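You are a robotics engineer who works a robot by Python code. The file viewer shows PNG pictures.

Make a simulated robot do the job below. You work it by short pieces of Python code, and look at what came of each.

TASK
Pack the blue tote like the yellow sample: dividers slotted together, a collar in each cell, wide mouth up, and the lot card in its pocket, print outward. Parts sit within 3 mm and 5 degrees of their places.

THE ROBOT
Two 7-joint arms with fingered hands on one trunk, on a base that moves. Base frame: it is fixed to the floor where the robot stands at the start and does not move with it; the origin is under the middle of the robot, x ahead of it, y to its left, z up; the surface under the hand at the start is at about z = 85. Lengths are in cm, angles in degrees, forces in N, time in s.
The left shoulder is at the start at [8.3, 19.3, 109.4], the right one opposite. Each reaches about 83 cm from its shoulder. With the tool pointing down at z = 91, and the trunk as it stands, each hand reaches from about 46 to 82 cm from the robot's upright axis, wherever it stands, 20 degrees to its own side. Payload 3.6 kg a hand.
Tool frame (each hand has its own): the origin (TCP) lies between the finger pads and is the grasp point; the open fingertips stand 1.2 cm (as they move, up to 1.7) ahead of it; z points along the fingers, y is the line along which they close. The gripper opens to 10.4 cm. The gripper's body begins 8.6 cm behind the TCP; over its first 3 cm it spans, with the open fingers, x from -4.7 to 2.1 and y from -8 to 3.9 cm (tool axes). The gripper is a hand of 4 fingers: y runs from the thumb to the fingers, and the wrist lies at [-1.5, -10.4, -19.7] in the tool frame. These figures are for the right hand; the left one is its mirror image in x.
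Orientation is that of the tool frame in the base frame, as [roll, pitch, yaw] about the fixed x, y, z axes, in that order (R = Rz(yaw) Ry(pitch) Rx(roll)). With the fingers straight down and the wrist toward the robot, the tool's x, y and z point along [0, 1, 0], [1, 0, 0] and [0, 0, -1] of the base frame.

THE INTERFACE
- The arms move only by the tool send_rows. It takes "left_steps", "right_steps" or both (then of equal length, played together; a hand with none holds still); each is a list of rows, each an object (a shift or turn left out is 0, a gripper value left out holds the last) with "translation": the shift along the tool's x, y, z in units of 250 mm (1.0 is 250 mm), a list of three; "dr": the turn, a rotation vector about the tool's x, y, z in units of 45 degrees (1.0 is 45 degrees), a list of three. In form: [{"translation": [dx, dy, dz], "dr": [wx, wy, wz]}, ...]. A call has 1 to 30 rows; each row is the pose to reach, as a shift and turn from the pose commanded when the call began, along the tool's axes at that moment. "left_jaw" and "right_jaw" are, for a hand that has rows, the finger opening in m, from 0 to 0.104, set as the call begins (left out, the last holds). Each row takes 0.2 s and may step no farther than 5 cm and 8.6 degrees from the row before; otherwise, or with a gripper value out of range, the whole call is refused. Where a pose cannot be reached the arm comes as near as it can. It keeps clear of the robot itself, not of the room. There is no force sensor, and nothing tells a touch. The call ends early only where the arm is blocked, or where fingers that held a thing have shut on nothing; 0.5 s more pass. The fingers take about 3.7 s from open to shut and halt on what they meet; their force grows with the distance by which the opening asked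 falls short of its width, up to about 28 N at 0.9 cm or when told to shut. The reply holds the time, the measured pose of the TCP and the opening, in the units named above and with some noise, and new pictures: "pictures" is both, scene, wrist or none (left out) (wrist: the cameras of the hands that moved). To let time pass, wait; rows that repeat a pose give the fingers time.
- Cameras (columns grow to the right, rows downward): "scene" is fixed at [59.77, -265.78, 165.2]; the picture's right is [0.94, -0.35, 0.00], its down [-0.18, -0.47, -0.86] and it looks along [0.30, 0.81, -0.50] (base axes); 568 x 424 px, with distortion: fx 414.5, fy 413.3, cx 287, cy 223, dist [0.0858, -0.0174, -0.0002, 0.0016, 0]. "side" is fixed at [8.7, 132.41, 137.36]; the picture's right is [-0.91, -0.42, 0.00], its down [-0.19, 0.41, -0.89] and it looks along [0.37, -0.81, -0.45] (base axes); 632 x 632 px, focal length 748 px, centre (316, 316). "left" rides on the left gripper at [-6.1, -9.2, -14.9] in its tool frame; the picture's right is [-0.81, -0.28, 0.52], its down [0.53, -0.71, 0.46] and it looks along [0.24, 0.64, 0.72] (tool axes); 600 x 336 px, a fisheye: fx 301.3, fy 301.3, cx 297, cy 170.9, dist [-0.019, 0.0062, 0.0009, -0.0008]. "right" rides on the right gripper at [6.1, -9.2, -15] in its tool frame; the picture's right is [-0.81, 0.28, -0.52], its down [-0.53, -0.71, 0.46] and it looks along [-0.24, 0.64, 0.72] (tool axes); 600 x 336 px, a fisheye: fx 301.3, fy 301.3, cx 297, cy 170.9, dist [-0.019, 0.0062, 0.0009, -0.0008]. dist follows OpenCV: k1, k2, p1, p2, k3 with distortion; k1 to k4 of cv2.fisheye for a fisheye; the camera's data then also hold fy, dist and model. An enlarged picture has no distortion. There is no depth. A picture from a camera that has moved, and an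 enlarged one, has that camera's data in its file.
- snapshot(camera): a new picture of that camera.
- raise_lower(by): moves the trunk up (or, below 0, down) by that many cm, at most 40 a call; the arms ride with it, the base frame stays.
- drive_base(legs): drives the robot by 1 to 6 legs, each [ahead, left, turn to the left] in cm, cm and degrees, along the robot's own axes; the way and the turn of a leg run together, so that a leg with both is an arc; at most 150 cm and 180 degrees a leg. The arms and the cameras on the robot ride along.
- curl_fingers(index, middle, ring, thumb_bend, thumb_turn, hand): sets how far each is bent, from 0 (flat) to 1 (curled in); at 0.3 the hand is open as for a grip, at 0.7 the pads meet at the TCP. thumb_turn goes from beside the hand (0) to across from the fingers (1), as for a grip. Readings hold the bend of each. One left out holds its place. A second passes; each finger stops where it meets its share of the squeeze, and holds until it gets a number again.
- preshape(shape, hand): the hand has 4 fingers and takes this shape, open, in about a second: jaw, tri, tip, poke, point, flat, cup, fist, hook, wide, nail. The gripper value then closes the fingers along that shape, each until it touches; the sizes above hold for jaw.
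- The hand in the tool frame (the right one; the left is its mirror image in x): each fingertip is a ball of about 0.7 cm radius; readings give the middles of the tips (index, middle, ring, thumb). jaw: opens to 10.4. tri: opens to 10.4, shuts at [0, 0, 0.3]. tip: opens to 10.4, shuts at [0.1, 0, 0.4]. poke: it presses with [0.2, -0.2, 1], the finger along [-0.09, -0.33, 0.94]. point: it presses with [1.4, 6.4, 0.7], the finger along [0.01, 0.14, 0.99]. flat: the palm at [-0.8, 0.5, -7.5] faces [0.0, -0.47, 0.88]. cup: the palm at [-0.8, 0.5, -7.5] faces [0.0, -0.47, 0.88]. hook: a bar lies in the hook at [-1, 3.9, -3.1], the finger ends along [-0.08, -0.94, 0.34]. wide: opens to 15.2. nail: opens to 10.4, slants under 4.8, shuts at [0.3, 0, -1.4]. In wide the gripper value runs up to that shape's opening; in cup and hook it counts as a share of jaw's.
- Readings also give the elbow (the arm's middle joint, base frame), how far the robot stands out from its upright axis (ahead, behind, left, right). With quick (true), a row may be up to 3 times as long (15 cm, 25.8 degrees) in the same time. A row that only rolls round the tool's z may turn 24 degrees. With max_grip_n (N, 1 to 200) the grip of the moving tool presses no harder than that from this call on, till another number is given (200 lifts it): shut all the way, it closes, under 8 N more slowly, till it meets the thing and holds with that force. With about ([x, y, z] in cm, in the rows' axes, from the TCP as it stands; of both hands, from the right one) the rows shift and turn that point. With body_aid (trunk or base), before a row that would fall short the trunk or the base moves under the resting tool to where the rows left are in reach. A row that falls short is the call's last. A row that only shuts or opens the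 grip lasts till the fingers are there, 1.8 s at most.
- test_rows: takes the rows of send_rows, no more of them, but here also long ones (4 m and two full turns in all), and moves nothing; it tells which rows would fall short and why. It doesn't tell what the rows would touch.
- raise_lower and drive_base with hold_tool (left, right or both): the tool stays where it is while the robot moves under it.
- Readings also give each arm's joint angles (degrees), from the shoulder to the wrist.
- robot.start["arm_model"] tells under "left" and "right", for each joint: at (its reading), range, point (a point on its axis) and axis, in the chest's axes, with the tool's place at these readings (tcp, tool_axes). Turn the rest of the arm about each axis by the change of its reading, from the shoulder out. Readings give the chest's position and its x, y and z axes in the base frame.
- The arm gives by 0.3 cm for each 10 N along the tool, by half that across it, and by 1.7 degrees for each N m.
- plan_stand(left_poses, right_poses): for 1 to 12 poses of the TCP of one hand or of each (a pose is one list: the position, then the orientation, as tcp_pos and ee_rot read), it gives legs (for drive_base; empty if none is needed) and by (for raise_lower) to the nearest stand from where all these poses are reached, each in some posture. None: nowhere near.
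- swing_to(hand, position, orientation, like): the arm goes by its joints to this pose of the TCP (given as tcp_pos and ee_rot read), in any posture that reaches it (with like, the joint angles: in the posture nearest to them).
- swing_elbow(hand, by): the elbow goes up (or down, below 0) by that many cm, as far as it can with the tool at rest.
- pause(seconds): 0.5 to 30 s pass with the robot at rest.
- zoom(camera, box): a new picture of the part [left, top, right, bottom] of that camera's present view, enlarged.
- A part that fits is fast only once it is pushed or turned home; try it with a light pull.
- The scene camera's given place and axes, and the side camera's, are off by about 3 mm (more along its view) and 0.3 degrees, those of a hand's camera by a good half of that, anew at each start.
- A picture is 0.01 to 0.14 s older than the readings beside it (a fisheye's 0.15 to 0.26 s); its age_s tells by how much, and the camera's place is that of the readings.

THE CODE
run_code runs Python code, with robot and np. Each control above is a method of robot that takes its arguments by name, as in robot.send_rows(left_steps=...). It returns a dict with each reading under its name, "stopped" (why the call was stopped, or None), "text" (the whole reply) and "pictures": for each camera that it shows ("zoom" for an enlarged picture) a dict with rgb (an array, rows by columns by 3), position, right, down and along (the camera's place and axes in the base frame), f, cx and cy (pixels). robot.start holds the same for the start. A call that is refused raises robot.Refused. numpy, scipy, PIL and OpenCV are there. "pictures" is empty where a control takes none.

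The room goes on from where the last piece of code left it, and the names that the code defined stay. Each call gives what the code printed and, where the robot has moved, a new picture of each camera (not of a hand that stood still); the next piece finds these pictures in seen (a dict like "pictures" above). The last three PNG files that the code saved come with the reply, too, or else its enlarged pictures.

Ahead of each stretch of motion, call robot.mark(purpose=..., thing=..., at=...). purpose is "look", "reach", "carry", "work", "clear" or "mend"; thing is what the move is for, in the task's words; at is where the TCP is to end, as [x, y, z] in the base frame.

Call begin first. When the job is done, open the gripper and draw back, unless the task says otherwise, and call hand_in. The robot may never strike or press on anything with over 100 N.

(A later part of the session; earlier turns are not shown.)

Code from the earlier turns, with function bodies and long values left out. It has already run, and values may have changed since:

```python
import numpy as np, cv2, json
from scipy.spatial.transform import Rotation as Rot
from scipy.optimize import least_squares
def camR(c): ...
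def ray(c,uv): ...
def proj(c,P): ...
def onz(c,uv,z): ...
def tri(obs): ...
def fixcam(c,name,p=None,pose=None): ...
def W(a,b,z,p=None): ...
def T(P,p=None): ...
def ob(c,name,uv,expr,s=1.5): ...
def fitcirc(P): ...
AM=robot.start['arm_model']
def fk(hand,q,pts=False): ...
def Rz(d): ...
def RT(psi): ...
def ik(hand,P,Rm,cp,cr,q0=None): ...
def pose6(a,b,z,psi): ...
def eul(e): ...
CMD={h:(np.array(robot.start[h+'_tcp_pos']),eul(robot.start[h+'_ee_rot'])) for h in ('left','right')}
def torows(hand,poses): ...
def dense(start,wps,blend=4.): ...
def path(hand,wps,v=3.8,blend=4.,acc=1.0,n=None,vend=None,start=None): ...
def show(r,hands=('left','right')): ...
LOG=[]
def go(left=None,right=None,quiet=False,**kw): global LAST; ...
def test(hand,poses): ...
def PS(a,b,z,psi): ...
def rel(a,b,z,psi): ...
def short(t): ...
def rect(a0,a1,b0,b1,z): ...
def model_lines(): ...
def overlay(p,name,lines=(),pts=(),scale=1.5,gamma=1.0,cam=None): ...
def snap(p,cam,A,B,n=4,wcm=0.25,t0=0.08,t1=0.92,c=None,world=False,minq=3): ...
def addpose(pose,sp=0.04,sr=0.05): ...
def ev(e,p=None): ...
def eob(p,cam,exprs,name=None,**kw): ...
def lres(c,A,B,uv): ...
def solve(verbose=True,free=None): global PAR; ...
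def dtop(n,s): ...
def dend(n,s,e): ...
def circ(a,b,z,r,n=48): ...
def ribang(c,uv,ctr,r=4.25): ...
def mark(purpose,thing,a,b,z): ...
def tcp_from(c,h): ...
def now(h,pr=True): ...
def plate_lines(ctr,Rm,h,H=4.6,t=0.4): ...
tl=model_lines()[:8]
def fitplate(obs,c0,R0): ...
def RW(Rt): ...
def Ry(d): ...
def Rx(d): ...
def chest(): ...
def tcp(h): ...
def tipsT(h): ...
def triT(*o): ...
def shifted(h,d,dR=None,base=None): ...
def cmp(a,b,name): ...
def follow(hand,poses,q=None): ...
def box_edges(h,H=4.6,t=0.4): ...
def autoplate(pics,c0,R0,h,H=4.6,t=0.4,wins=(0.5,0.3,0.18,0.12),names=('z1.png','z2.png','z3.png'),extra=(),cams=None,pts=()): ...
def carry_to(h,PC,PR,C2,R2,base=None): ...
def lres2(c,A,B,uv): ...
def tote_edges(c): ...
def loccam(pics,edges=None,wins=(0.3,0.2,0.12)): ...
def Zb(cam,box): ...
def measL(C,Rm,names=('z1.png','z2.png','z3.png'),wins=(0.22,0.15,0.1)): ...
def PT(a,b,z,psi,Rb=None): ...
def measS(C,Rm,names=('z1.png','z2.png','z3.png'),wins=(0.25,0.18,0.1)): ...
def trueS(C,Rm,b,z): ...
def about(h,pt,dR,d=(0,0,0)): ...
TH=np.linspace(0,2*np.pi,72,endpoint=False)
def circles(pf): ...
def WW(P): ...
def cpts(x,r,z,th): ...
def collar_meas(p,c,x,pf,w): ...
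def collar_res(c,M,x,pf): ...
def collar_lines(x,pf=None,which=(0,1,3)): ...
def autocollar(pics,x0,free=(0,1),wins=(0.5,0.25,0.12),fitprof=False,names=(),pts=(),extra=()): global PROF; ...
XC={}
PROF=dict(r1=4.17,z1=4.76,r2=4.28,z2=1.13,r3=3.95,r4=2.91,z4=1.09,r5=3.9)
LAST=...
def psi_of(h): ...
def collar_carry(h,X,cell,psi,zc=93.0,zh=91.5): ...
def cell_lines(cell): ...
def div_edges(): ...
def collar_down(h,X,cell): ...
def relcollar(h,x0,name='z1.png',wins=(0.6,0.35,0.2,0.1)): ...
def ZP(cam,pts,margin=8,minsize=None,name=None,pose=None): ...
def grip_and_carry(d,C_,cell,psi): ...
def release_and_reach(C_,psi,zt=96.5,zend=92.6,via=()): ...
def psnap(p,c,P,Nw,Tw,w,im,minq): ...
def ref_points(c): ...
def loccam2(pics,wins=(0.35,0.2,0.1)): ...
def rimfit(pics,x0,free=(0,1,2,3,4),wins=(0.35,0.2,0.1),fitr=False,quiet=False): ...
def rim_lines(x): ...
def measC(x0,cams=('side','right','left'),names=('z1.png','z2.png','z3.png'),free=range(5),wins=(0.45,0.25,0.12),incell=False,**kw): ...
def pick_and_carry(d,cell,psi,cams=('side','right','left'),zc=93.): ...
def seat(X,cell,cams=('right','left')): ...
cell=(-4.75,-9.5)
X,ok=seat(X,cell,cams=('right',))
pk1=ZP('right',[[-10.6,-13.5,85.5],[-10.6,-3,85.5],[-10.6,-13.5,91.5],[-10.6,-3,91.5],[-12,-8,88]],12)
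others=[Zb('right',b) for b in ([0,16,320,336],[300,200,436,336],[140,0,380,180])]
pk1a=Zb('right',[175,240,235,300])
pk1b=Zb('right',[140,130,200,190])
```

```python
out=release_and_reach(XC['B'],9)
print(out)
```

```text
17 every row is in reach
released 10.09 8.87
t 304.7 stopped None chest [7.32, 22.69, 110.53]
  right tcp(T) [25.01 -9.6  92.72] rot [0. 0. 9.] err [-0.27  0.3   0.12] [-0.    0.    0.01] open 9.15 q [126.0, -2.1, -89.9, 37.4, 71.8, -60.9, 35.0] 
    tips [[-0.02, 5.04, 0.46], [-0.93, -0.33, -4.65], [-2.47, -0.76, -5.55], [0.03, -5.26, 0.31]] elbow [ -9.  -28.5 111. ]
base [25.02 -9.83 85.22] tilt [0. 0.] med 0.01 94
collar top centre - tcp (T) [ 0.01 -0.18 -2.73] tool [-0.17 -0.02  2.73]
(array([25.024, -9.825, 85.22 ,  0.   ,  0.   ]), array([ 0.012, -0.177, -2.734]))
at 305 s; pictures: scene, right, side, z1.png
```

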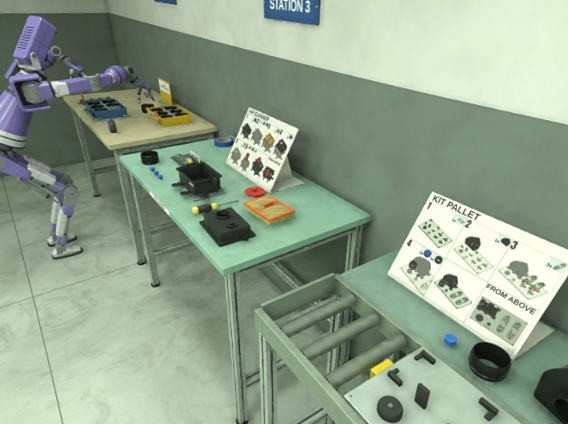

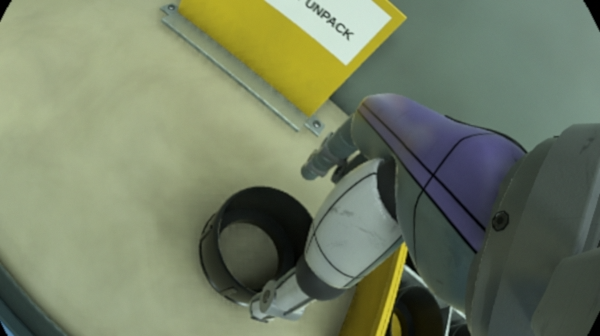

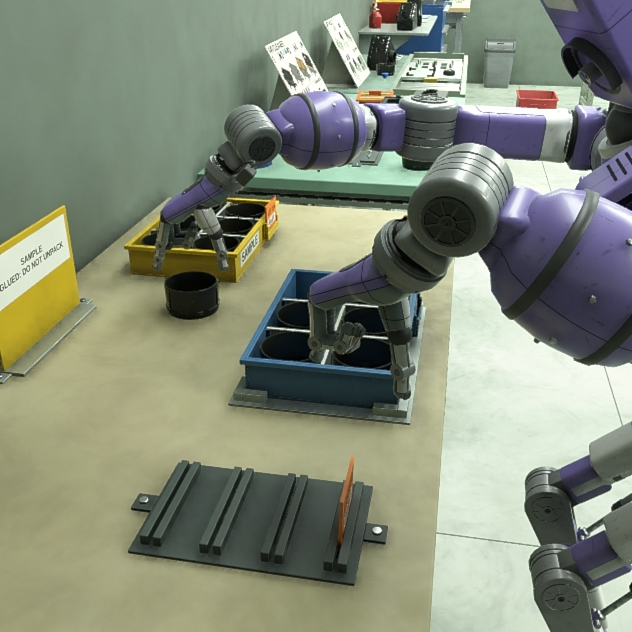

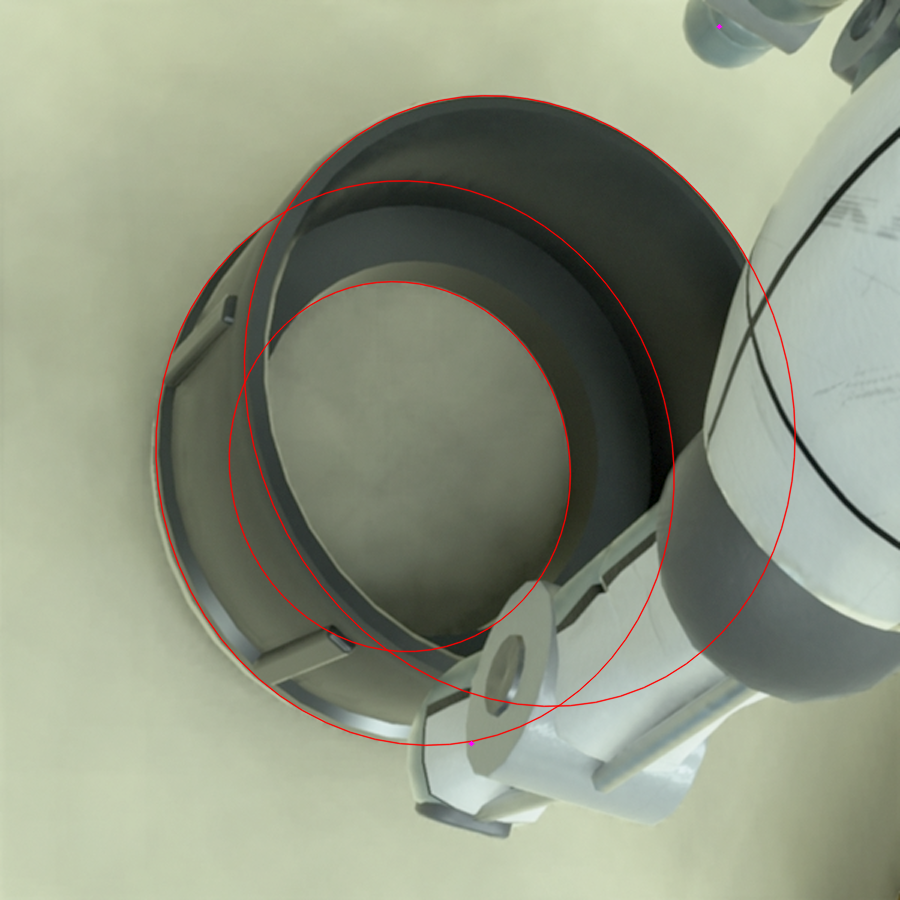

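```python
x0=np.array([25.2,-9.8,85,0,0.])
pts=[x0[:3]+[6*np.cos(t),6*np.sin(t),z] for t in TH[::6] for z in (0,9)]
ps=ZP('side',pts,6)
xs=autocollar([ps],x0,free=(0,1),wins=(0.4,0.2,0.1),names=('z1.png',),pts=list(tipsT('right')))
print(xs,np.array(tipsT('right')).round(2))
```

```text
base [25.19 -9.6  85.  ] tilt [0. 0.] med 0.02 64
[25.193 -9.599 85.     0.     0.   ] [[ 29.99  -8.83  92.26]
 [ 24.83 -10.57  97.37]
 [ 24.64 -12.16  98.27]
 [ 19.81 -10.4   92.41]]
at 305 s; pictures: z1.png
```

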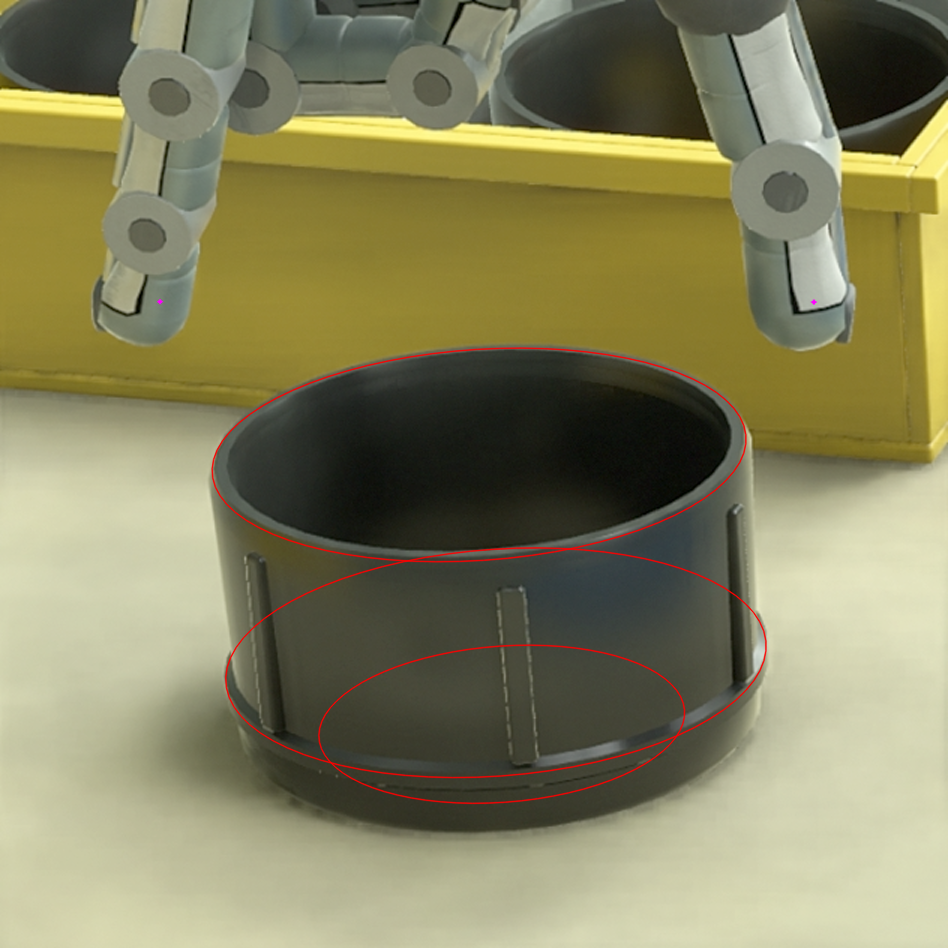

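```python
cell=(4.75,-9.5)
X=pick_and_carry(np.array([0.06,-0.17,-2.88]),cell,-45,cams=('side','right'),zc=93.2)
print(X)
```

```text
t 307.4 stopped None chest [7.32, 22.69, 110.53]
  right tcp(T) [ 25.21 -10.07  89.12] rot [0.  0.1 9. ] err [-0.12  0.   -0.1 ] [-0.02  0.1   0.01] open 8.58 q [122.6, -1.1, -90.5, 38.5, 69.5, -58.1, 36.3] 
    tips [[-0.05, 4.77, 0.43], [-0.92, -0.46, -5.39], [-2.52, -0.68, -6.2], [-0.03, -4.78, 0.29]] elbow [ -9.1 -29.4 109.2]
19 every row is in reach
t 311.7 stopped None chest [7.32, 22.69, 110.55]
  right tcp(T) [ 4.76 -9.59 95.9 ] rot [ -0.1   0.1 -45.2] err [0.03 0.07 0.  ] [ 0.    0.14 -0.19] open 8.5 q [141.9, 2.3, -100.8, 88.1, 80.0, -103.7, 125.7] 
    tips [[0.19, 4.79, 0.52], [-0.91, -0.19, -5.89], [-2.47, -0.4, -6.55], [-0.04, -4.67, 0.28]] elbow [-10.3 -31.1 119.3]
cam corr [-0.25 -0.14 -0.07 -0.03 -0.06 -0.05] med 0.024 241
base [ 5.09 -9.1  91.84] tilt [-0.5  0.3] med 0.012 107
[ 5.086 -9.104 91.838 -0.009  0.005]
at 312 s; pictures: scene, right, side, z1.png, z2.png
```

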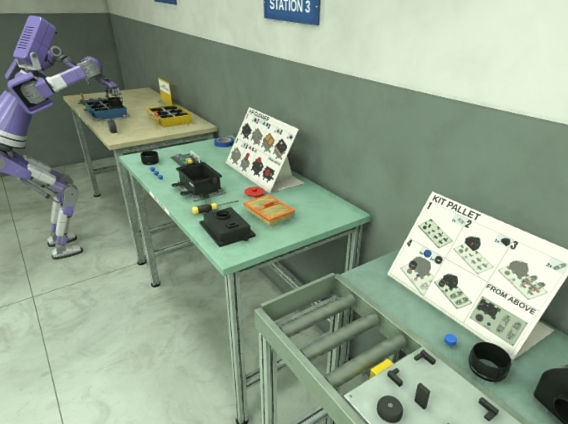

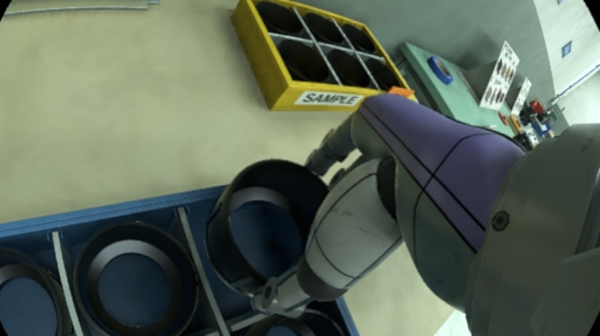

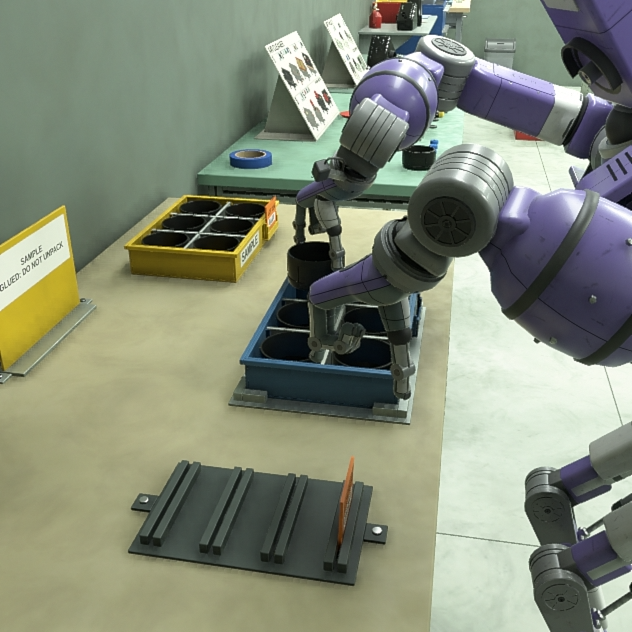

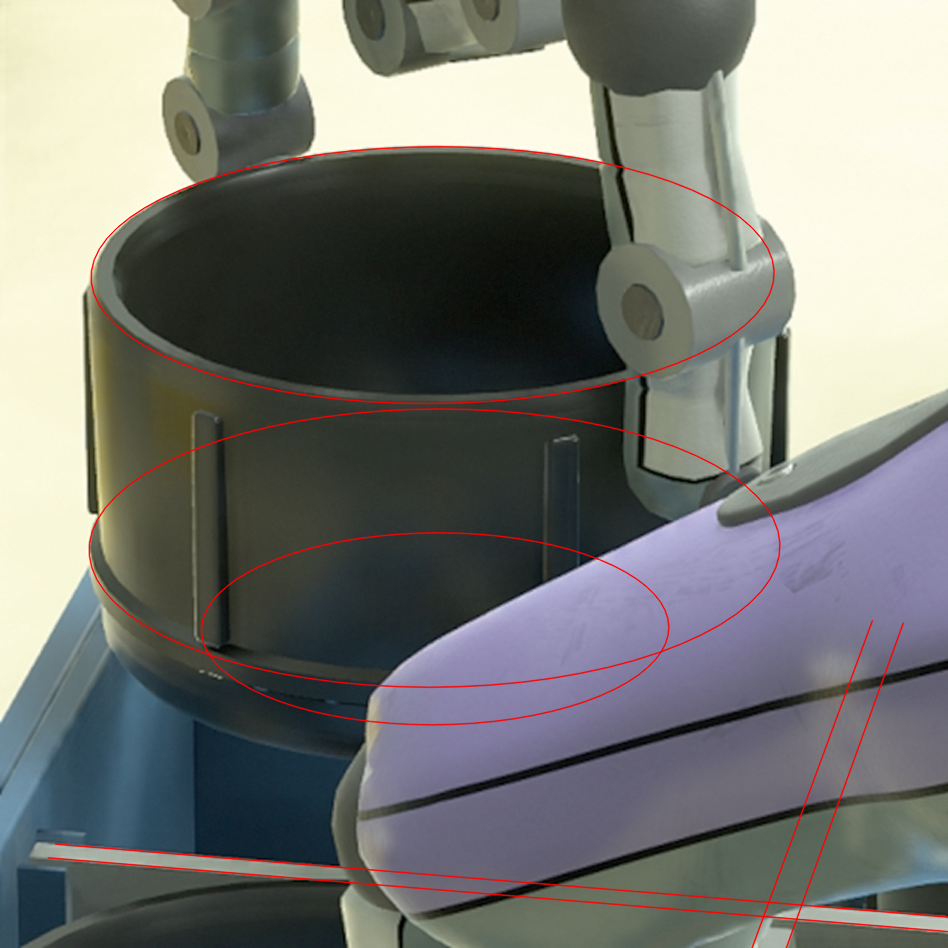

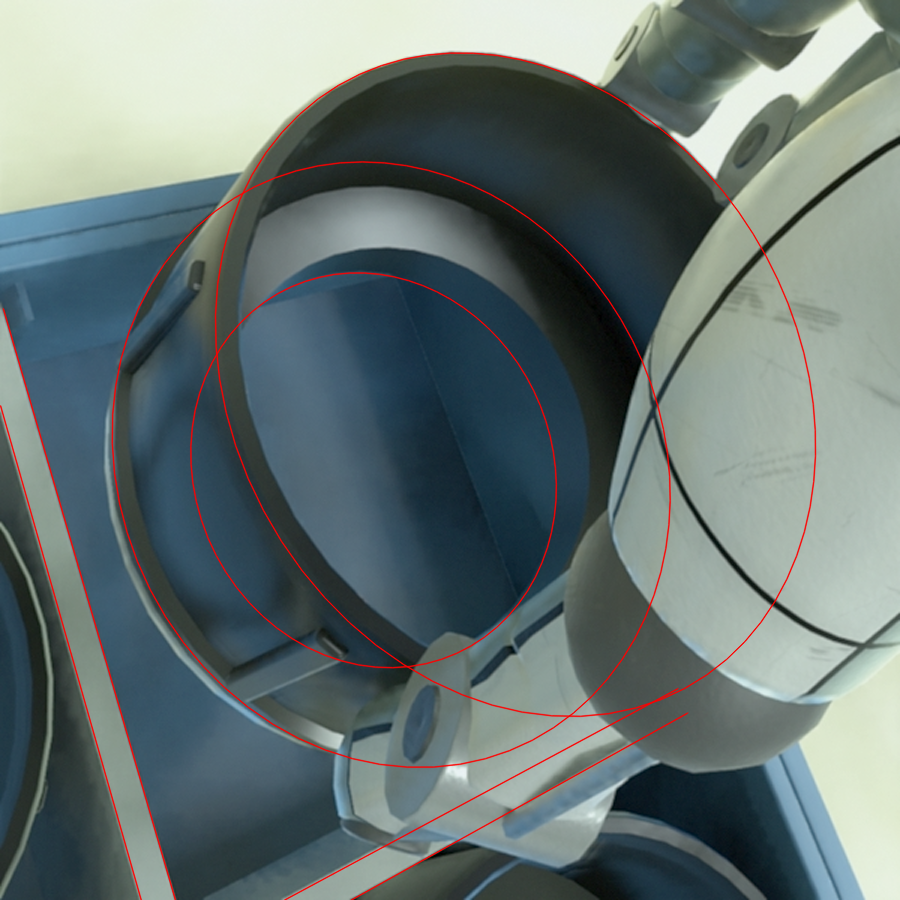

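```python
d=np.array(cell)-X[:2]
r=go(right=path('right',[shifted('right',[d[0],d[1],-0.65])],v=1.0,acc=0.35))
X=measC([*cell,91.2,0,0],cams=('side','right'))
if np.hypot(*(X[:2]-cell))<0.25:
    X,ok=seat(X,cell,cams=('right',)); print(X,ok)
    Xf=measC([*cell,85.83,0,0],cams=('right','side'),incell=True,free=(0,1),names=('z2.png','z3.png'))
```

```text
t 312.5 stopped None chest [7.32, 22.69, 110.55]
  right tcp(T) [  4.41 -10.19  95.36] rot [  0.    0.1 -45.2] err [ 0.03 -0.13  0.11] [ 0.07  0.07 -0.19] open 8.72 q [141.4, 3.4, -101.0, 90.0, 79.6, -103.6, 126.9] 
    tips [[0.01, 4.8, 0.56], [-0.91, -0.19, -5.89], [-2.47, -0.4, -6.55], [0.06, -4.68, 0.4]] elbow [-10.4 -31.7 118.9]
cam corr [ 0.15 -0.29  0.25  0.02  0.   -0.25] med 0.026 175
base [ 4.67 -9.41 91.37] tilt [-0.7  1.2] med 0.019 70
STOPPED time: 315.2
left_tcp_pos: [31.18, 73.06, 100.18]
left_ee_rot: [179.7, -0.2, 73.9]
left_opening: 8.78
left_shape: tip
left_bend: [0.35, 0.93, 0.95, 0.37, 0.98]
left_fingertips: [[0.02, 5.18, 0.4], [0.91, -0.4, -4.73], [2.54, -0.68, -5.61], [0.01, -5.35, 0.35]]
left_joint angles: [-8.4, 80.0, 68.4, 106.4, 102.8, -82.4, -19.1]
left_elbow: [-3.57, 72.11, 106.78]
right_tcp_pos: [51.54, 37.21, 92.68]
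right_ee_rot: [176.9, 1.3, 59.1]
right_opening: 8.74
right_shape: tip
right_bend: [0.36, 1.0, 1.0, 0.38, 0.99]
right_fingertips: [[-0.14, 5.07, 0.4], [-0.88, -0.25, -6.1], [-2.47, -0.4, -6.55], [0.11, -4.86, 0.39]]
right_joint angles: [139.5, 0.6, -104.3, 89.1, 76.8, -103.3, 128.2]
right_elbow: [42.18, 14.01, 117.56]
right joints allow a turn about the tool's z of: [60.0, -210.0]
trunk travel left (down, up): [-32.5, 21.1]
robot x, y, heading: [1.29, 21.19, 13.3]
stands out: [57.7, 28.0, 59.3, 26.0]
chest position: [7.3, 22.79, 110.41]
chest axes: [[0.8163, 0.1935, -0.5443], [-0.2307, 0.973, -0.0002], [0.5295, 0.1257, 0.8389]]
stopped in row 10 (right hand): the arm was blocked; the commanded pose is now the measured one
t 315.2 stopped stopped in row 10 (right hand): the arm was blocked; the commanded pose is now the measured one chest [7.3, 22.79, 110.41]
  right tcp(T) [ 4.65 -9.69 92.68] rot [ -1.3  -3.1 -44.6] err [0.22 0.49 3.08] [-3.11 -1.28  0.35] open 8.74 q [139.5, 0.6, -104.3, 89.1, 76.8, -103.3, 128.2] 
    tips [[-0.14, 5.07, 0.4], [-0.88, -0.25, -6.1], [-2.47, -0.4, -6.55], [0.11, -4.86, 0.39]] elbow [-10.  -30.  117.6]
cam corr [-0.1   0.04 -0.1   0.1  -0.03 -0.14] med 0.016 230
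rim: base [ 4.99 -9.69 85.32] top ctr [ 4.94 -9.81] tilt [ 1.4 -0.6] r 3.93 med 0.009 30
[ 4.99  -9.69  85.318  0.024 -0.01 ] False
cam corr [-0.1   0.03 -0.1   0.08 -0.03 -0.14] med 0.017 231
rim: base [ 4.9  -9.59 85.83] top ctr [ 4.9  -9.59] tilt [0. 0.] r 3.93 med 0.012 25
at 315 s; pictures: scene, right, side, z1.png, z2.png, z3.png
```

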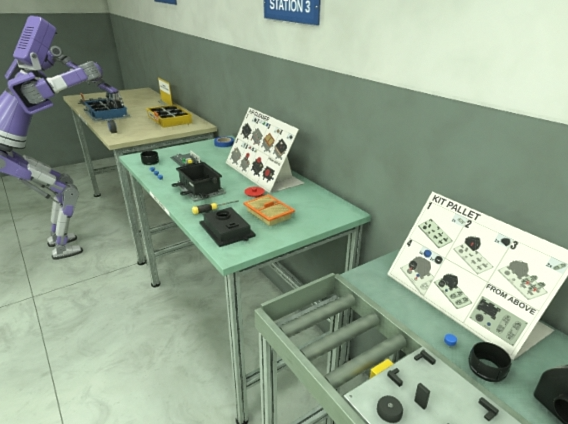

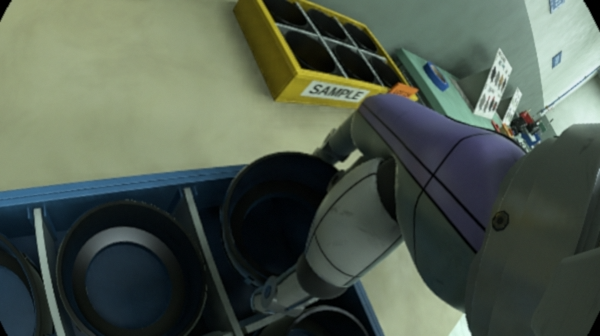

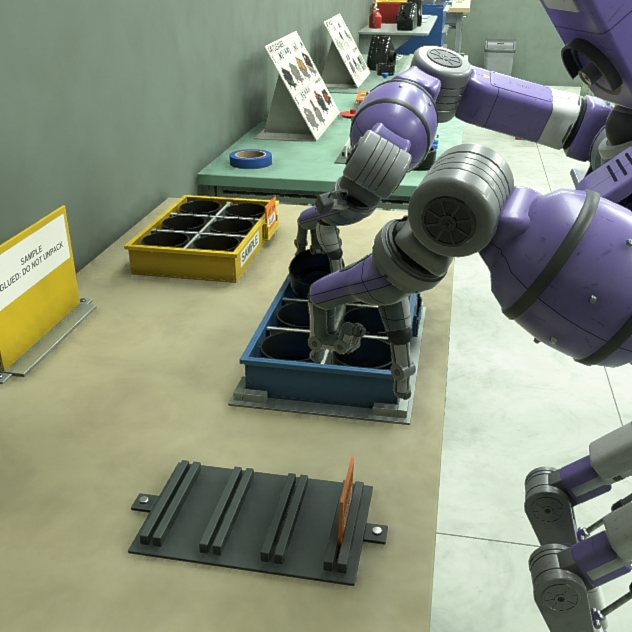

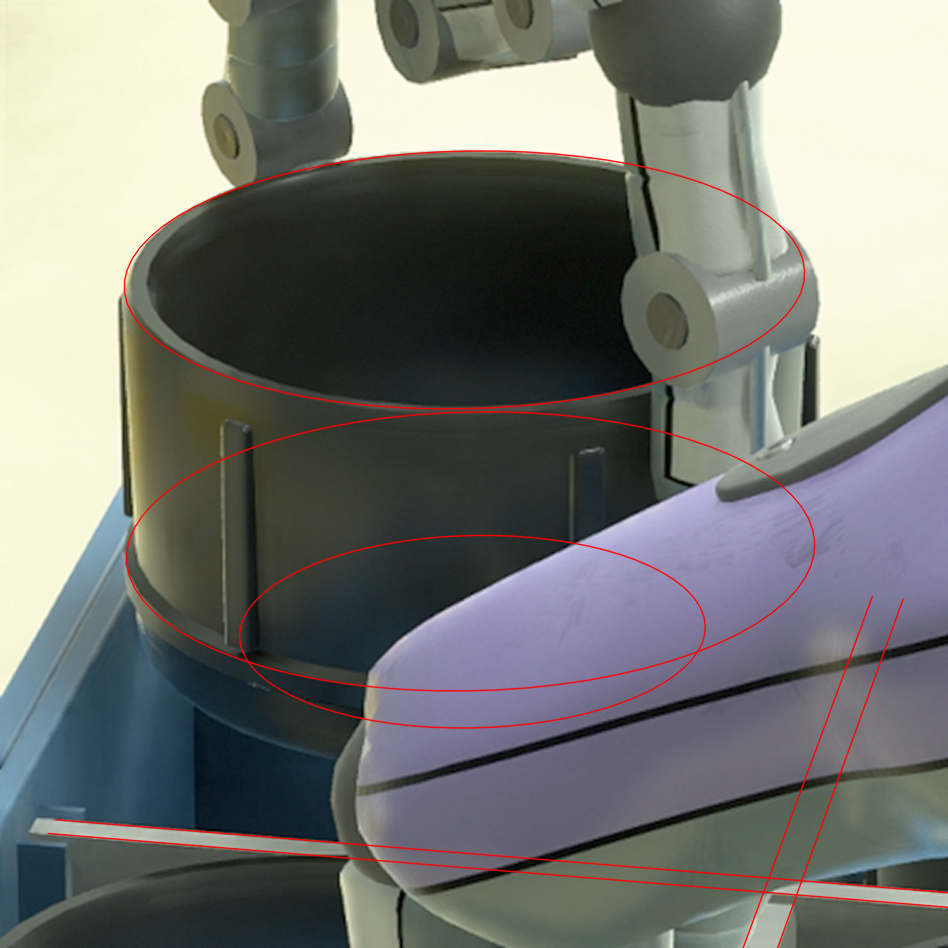

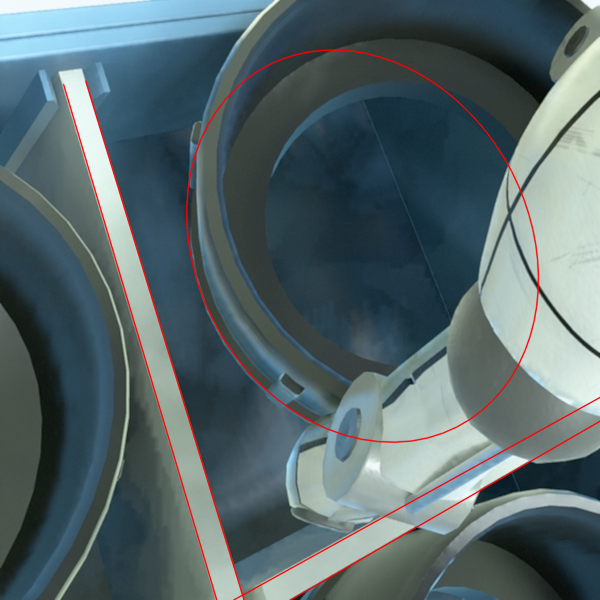

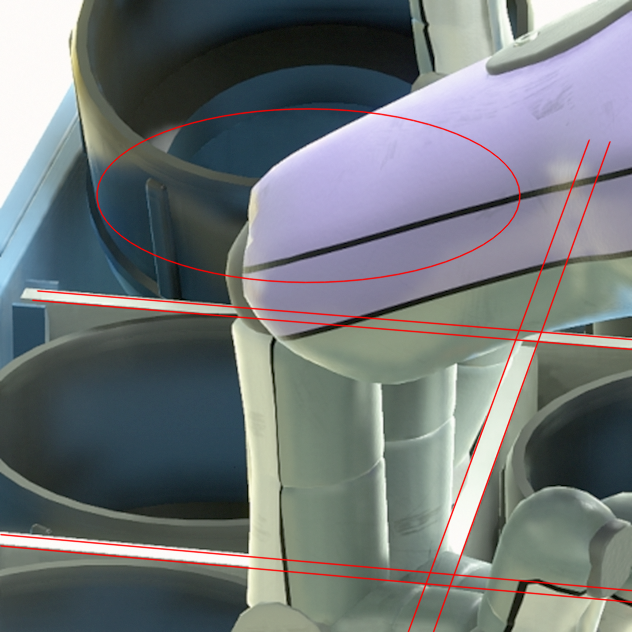

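```python
print(LOG[-1][1]['text'][-300:])
print(T(CMD['right'][0]))
CMD_old=CMD['right']
CMD['right']=(np.array(LAST['right_tcp_pos'],float),Rot.from_euler('xyz',LAST['right_ee_rot'],degrees=True).as_matrix())
p1=Zb('right',[180,110,400,330]); loccam2([p1]+[Zb('right',b) for b in ([0,16,320,336],[300,200,436,336])])
overlay(p1,'z1.png',tl+div_edges(),gamma=0.6,pts=list(tipsT('right')))
p2=Zb('side',[265,215,365,315]); overlay(p2,'z2.png',tl+div_edges(),gamma=0.7,pts=list(tipsT('right')))
p3=Zb('scene',[75,65,145,125]); overlay(p3,'z3.png',gamma=0.8)
print(np.array(tipsT('right')).round(2))
```

```text
ot x, y, heading: [1.29, 21.19, 13.3]
stands out: [57.7, 28.0, 59.3, 26.0]
chest position: [7.3, 22.79, 110.41]
chest axes: [[0.8163, 0.1935, -0.5443], [-0.2307, 0.973, -0.0002], [0.5295, 0.1257, 0.8389]]
stopped in row 10 (right hand): the arm was blocked; the commanded pose is now the measured one
[  4.426 -10.181  89.599]
cam corr [-0.1   0.03 -0.09  0.06 -0.03 -0.16] med 0.019 244
[[  8.16 -13.37  92.56]
 [  3.72  -9.81  98.78]
 [  2.48 -10.81  99.25]
 [  1.28  -6.23  92.03]]
at 315 s; pictures: z1.png, z2.png, z3.png
```

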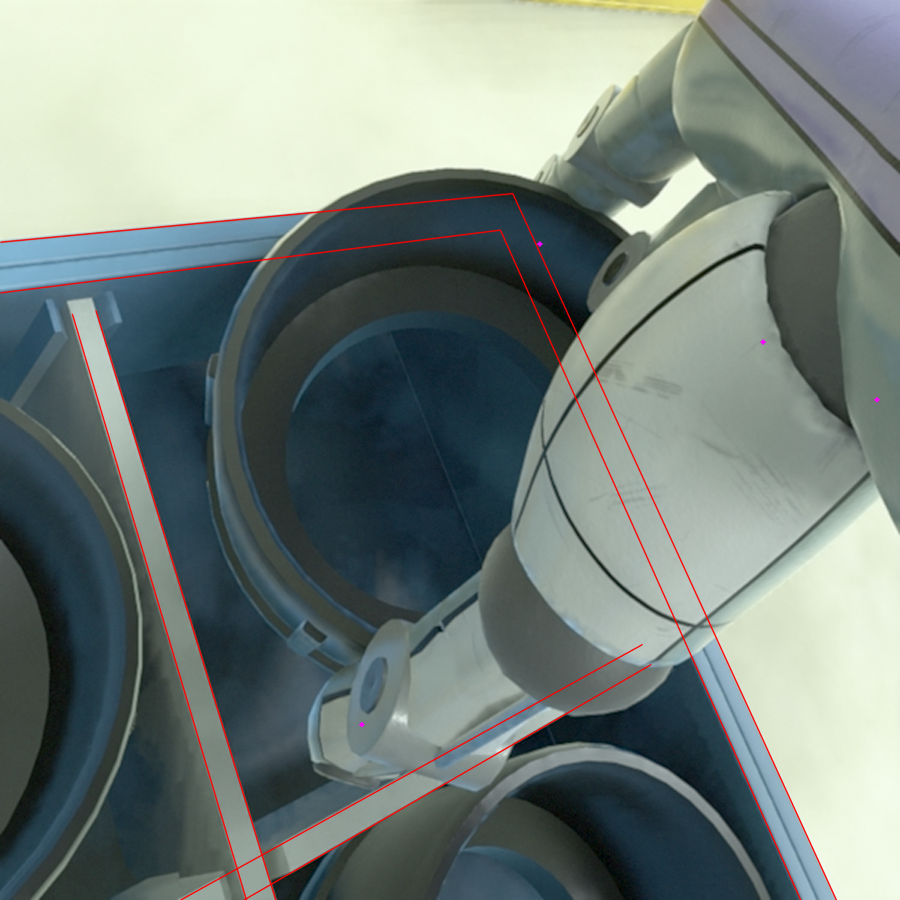

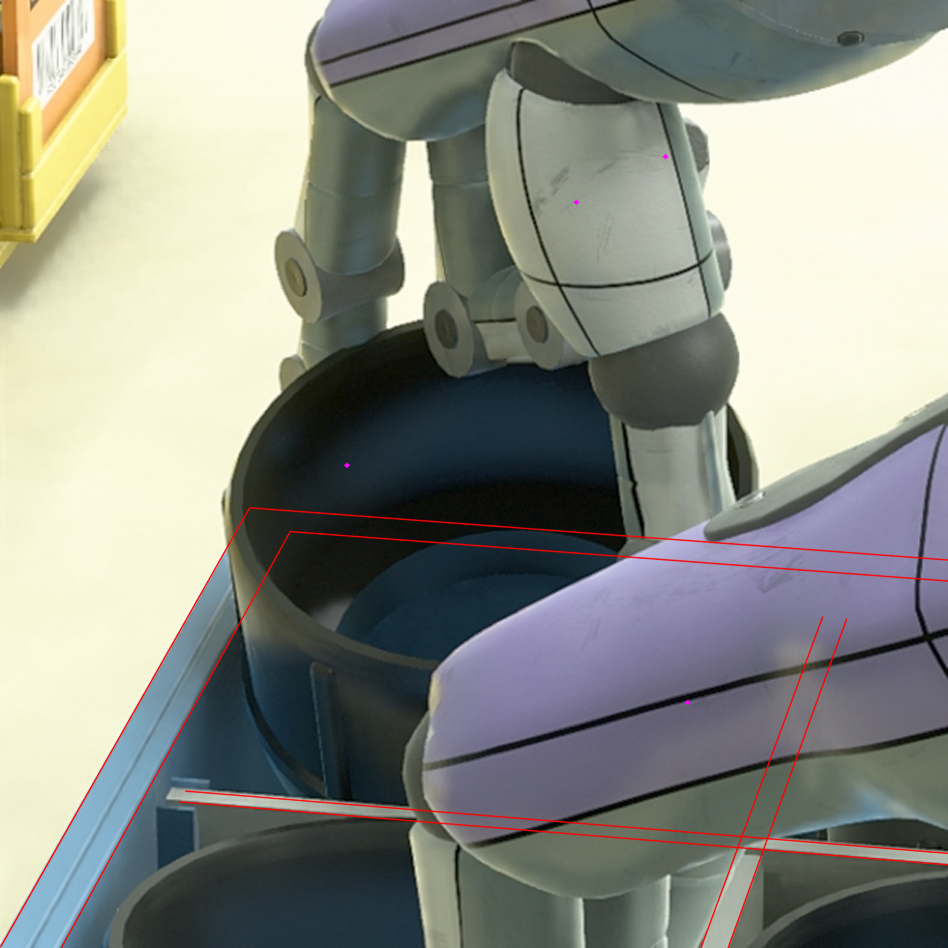

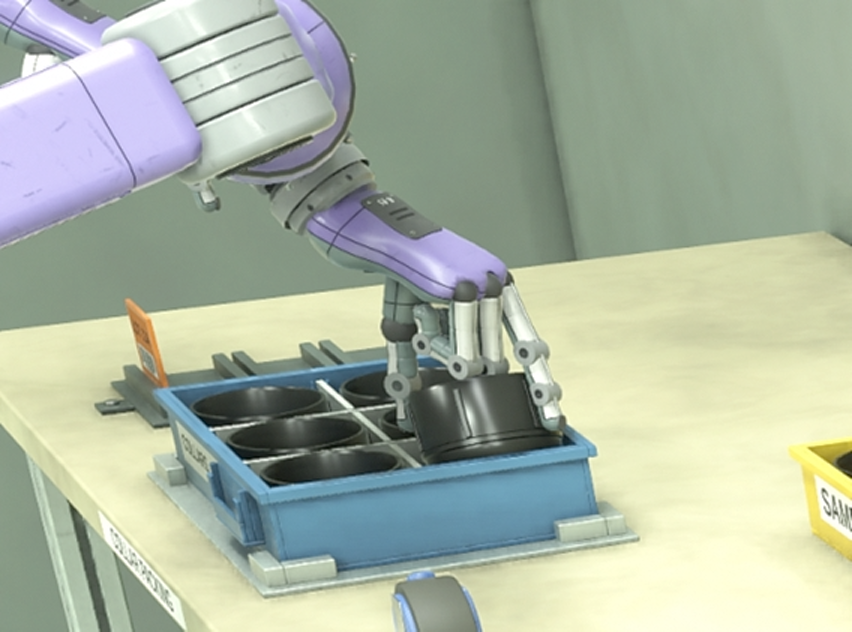

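```python
print(PROF)
p3=Zb('scene',[100,85,130,112])
x0=np.array([4.9,-10.3,89.3,np.radians(-22),np.radians(-3)])
for p,n in ((p1,'z1.png'),(p2,'z2.png'),(p3,'z3.png')): overlay(p,n,collar_lines(x0)+tl,gamma=0.7,pts=list(tipsT('right')))
```

```text
{'r1': 4.17, 'z1': 4.76, 'r2': 4.28, 'z2': 1.13, 'r3': 3.95, 'r4': 2.91, 'z4': 1.09, 'r5': 3.9}
at 315 s; pictures: z1.png, z2.png, z3.png
```

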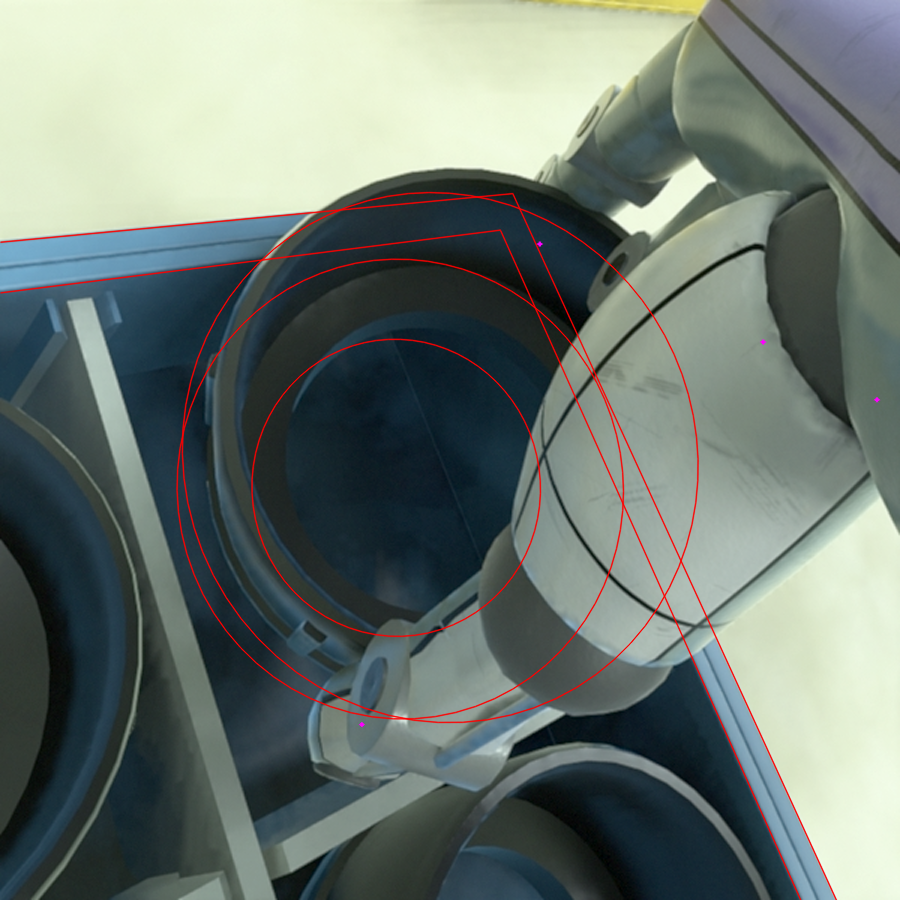

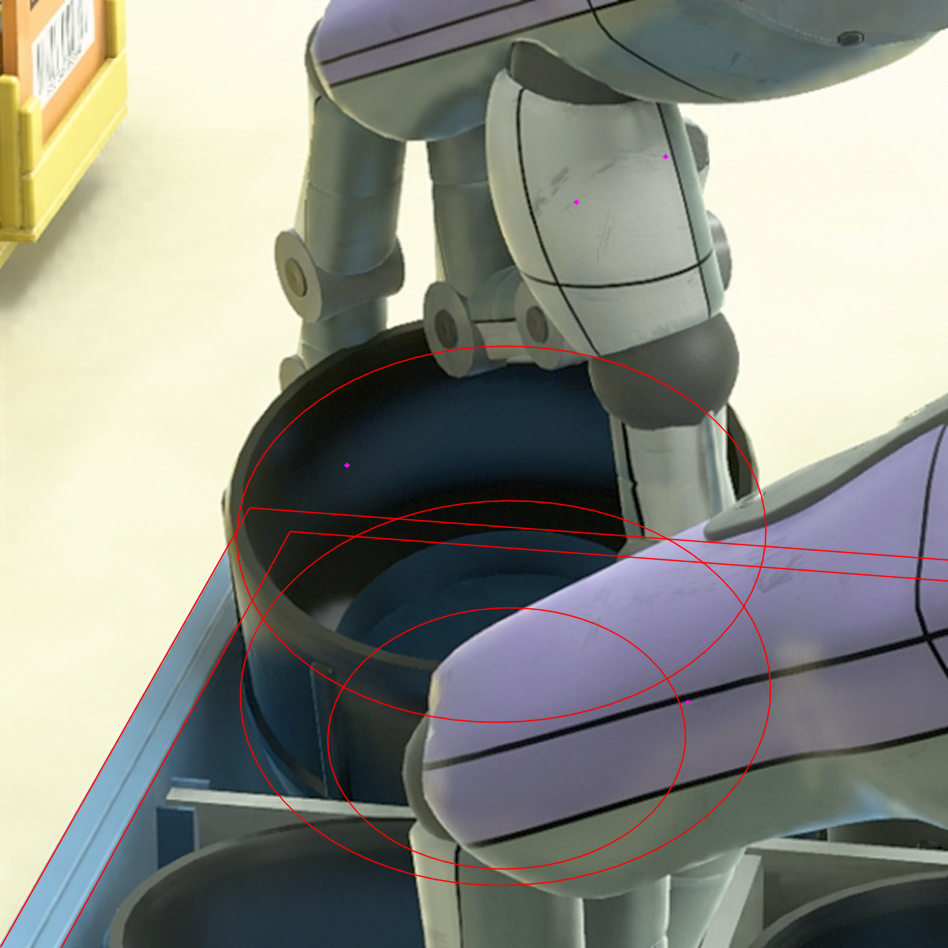

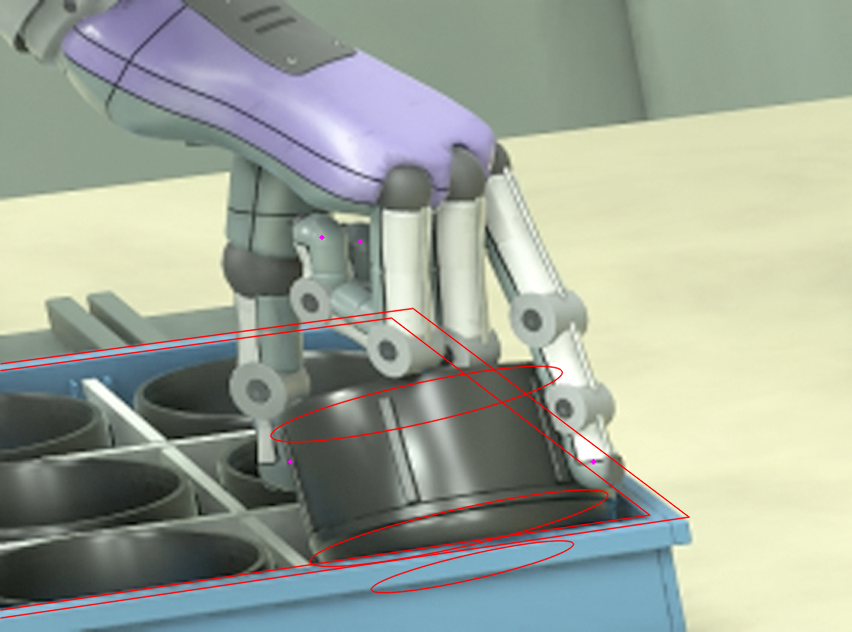

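```python
obsC=[(p1,4.17,4.76,[(450,170),(350,193),(280,245),(228,330),(213,400),(220,490),(255,575),(550,190),(620,240)]),
      (p1,2.91,1.09,[(430,311),(330,346),(287,440),(310,545),(400,608),(530,350)]),
      (p2,4.17,4.76,[(420,320),(330,350),(260,412),(230,495),(250,580),(310,645),(420,678),(745,440)])]
th=np.linspace(0,2*np.pi,1440)
def f(x):
    o=[]
    for p,r_,z_,uv in obsC:
        U=proj(fixcam(p,p['cam']),cpts(x,r_,z_,th))*1.5
        o+=[np.min(np.linalg.norm(U-np.array(q),axis=1)) for q in uv]
    return np.array(o)
s=least_squares(f,[5,-10.6,89.6,-0.35,0],loss='soft_l1',f_scale=2,diff_step=1e-3,x_scale=[1,1,1,.1,.1]); print(s.x[:3].round(2),np.degrees(s.x[3:]).round(1),s.fun.round(1))
XB=autocollar([p1,p2],s.x,free=range(5),wins=(0.15,0.08),names=('z1.png','z2.png'),extra=tl)
Rc=Rot.from_rotvec([XB[3],XB[4],0]).as_matrix()
print('tips in collar frame',[(Rc.T@(t-XB[:3])).round(2) for t in tipsT('right')])
P=np.array([T(q) for q in cpts(XB,3.95,0,TH)]); j=P[:,1].argmin(); print(P[j],P[:,2].min(),P[:,0].max())
```

```text
[  5.04 -10.74  89.67] [-22.5  -2.1] [1.3 1.4 0.3 0.7 0.5 1.5 5.3 0.3 7.2 4.2 1.2 4.8 1.  1.2 1.8 3.6 7.6 5.  0.4 0.9 2.1 6.9 0.4]
base [  5.04 -10.8   89.73] tilt [-22.9  -2. ] med 0.01 80
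tips in collar frame [array([ 3.2 , -3.45,  1.5 ]), array([-1.01, -2.61,  8.76]), array([-2.23, -3.73,  8.85]), array([-3.64,  3.3 ,  4.02])]
[  5.01  -14.439  91.261] 88.1874259921027 8.984791257265433
at 315 s; pictures: z1.png, z2.png
```

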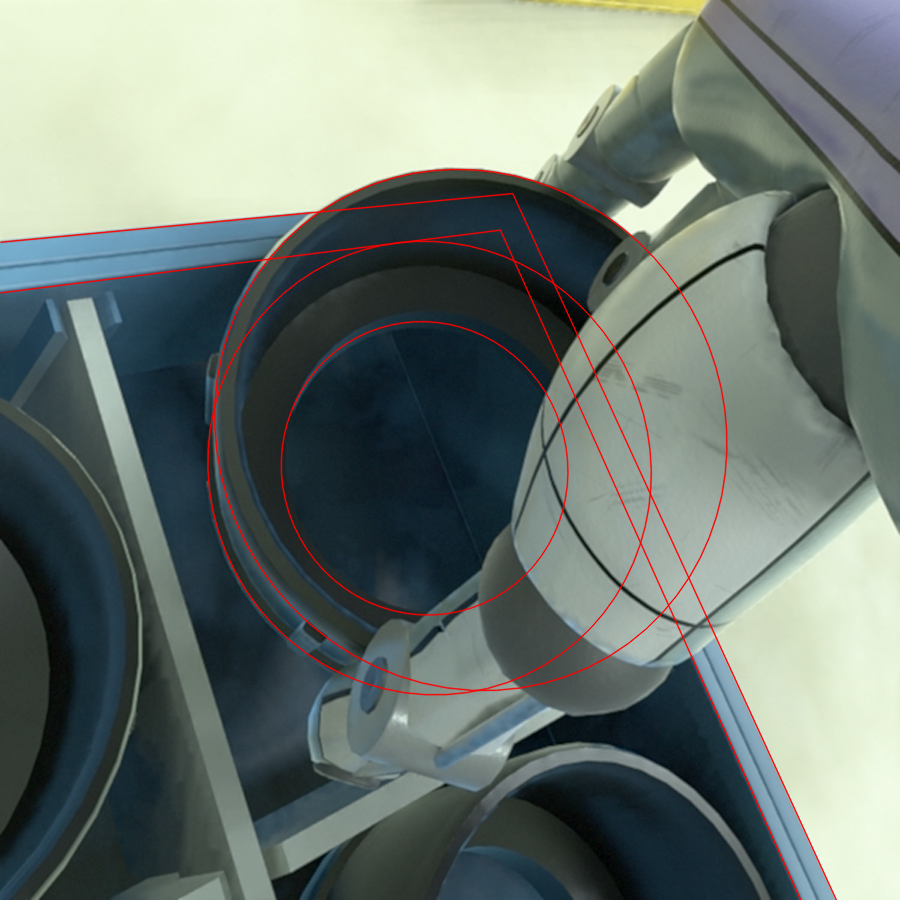

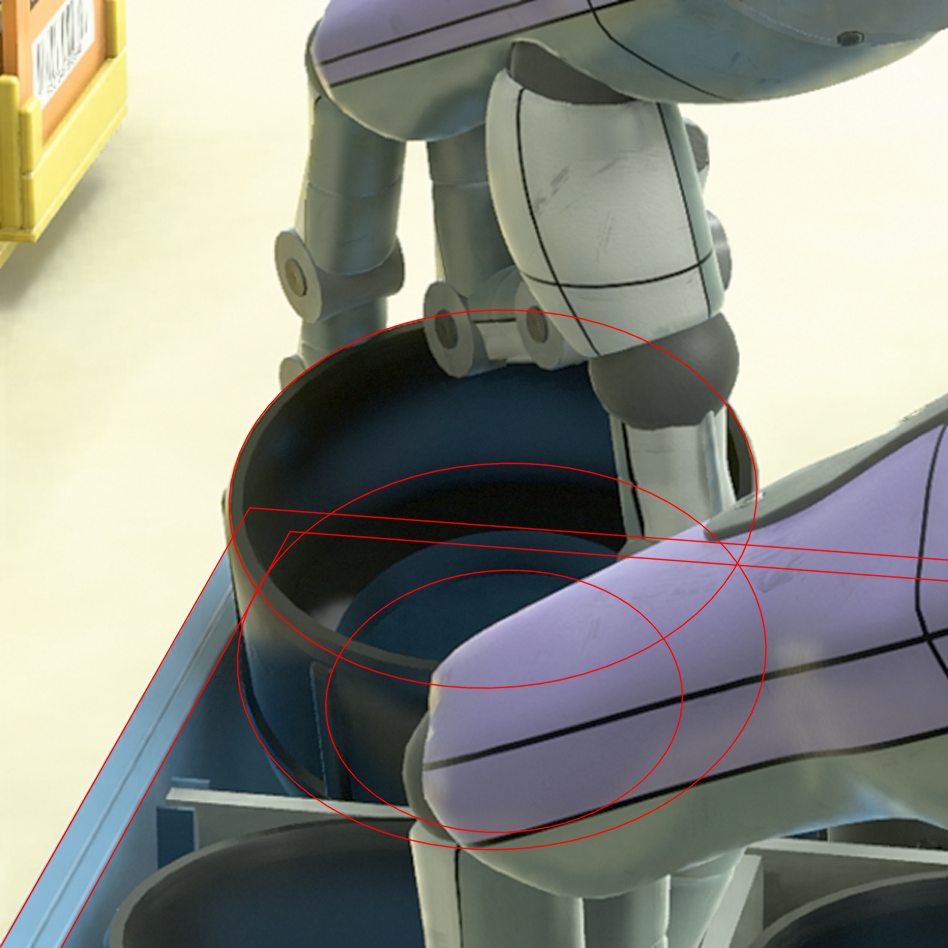

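```python
print(AM['right']['range'])
Cb=XB[:3]; I3=np.eye(3)
def planB(site,yaw):
    R2=Rz(yaw)
    wp=[shifted('right',[-0.1,0.1,2.2]),carry_to('right',Cb,Rc,(5.2,-10.0,93.2),I3),carry_to('right',Cb,Rc,(*site,93.0),R2),carry_to('right',Cb,Rc,(*site,86.2),R2)]
    return path('right',wp,blend=[1.0,(1.5,2),(2.5,3)],v=2.2,acc=0.4),carry_to('right',Cb,Rc,(*site,84.9),R2)
for site,yaw in (((18,-9.7),0),((18,-9.7),20)):
    p,e=planB(site,yaw); print(len(p),short(test('right',p+[e,PS(*site,89.2,-45+yaw)])))
    for o in follow('right',p)[::4]: print(o)
```

```text
[[-66.0, 170.0], [-23.0, 147.0], [-147.0, 147.0], [2.0, 144.0], [-164.0, 164.0], [-115.0, 115.0], [-172.0, 172.0]]
20 every row is in reach
(array([ 140.,    1., -104.,   89.,   77., -103.,  128.]), array([-10.1, -30.2, 117.7]), array([ -4.3,  -2.4, 112.1]), array([ -1.8,  -4.9, 107.9]), np.float64(0.0))
(array([ 141.,    5., -100.,   92.,   79., -101.,  128.]), array([-10.3, -32.6, 118.6]), array([ -4.1,  -4.6, 115.2]), array([ -1.7,  -6.6, 110.7]), np.float64(0.0))
(array([139.,  16., -95.,  98.,  79., -92., 129.]), array([-10.6, -38.5, 117.4]), array([ -3. , -10.5, 117.1]), array([ -0.7, -11.3, 112.1]), np.float64(0.0))
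(array([136.,  10., -95.,  74.,  78., -86., 113.]), array([ -9.8, -35.1, 116.1]), array([  5.7, -10.7, 117. ]), array([  8. , -11.4, 112.1]), np.float64(0.01))
(array([130.,   5., -98.,  62.,  75., -80., 108.]), array([ -9.1, -32.7, 113. ]), array([  9.5, -10.6, 112.1]), array([ 11.8, -11.3, 107.1]), np.float64(0.0))
22 every row is in reach
(array([ 140.,    1., -104.,   89.,   77., -103.,  128.]), array([-10.1, -30.2, 117.7]), array([ -4.3,  -2.4, 112.1]), array([ -1.8,  -4.9, 107.9]), np.float64(0.0))
(array([ 141.,    5., -100.,   92.,   79., -101.,  128.]), array([-10.3, -32.6, 118.6]), array([ -4.1,  -4.5, 115.2]), array([ -1.7,  -6.6, 110.7]), np.float64(0.0))
(array([139.,  16., -95.,  98.,  79., -92., 129.]), array([-10.6, -38.5, 117.4]), array([ -3.1, -10.5, 117.1]), array([ -0.8, -11.3, 112.1]), np.float64(0.0))
(array([136.,  15., -94.,  83.,  78., -84., 107.]), array([-10.1, -37.7, 116.1]), array([  3.7, -12.2, 117. ]), array([  6.1, -12.5, 112.1]), np.float64(0.0))
(array([132.,   9., -94.,  63.,  79., -76.,  85.]), array([ -9.3, -34.8, 114. ]), array([ 10.2, -13.4, 115.3]), array([ 12.6, -13.3, 110.3]), np.float64(0.0))
(array([128.,   9., -96.,  64.,  76., -71.,  87.]), array([ -9.1, -34.9, 111.5]), array([ 10.3, -13.4, 110.4]), array([ 12.7, -13.3, 105.4]), np.float64(0.0))
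at 315 s; pictures: scene, side
```

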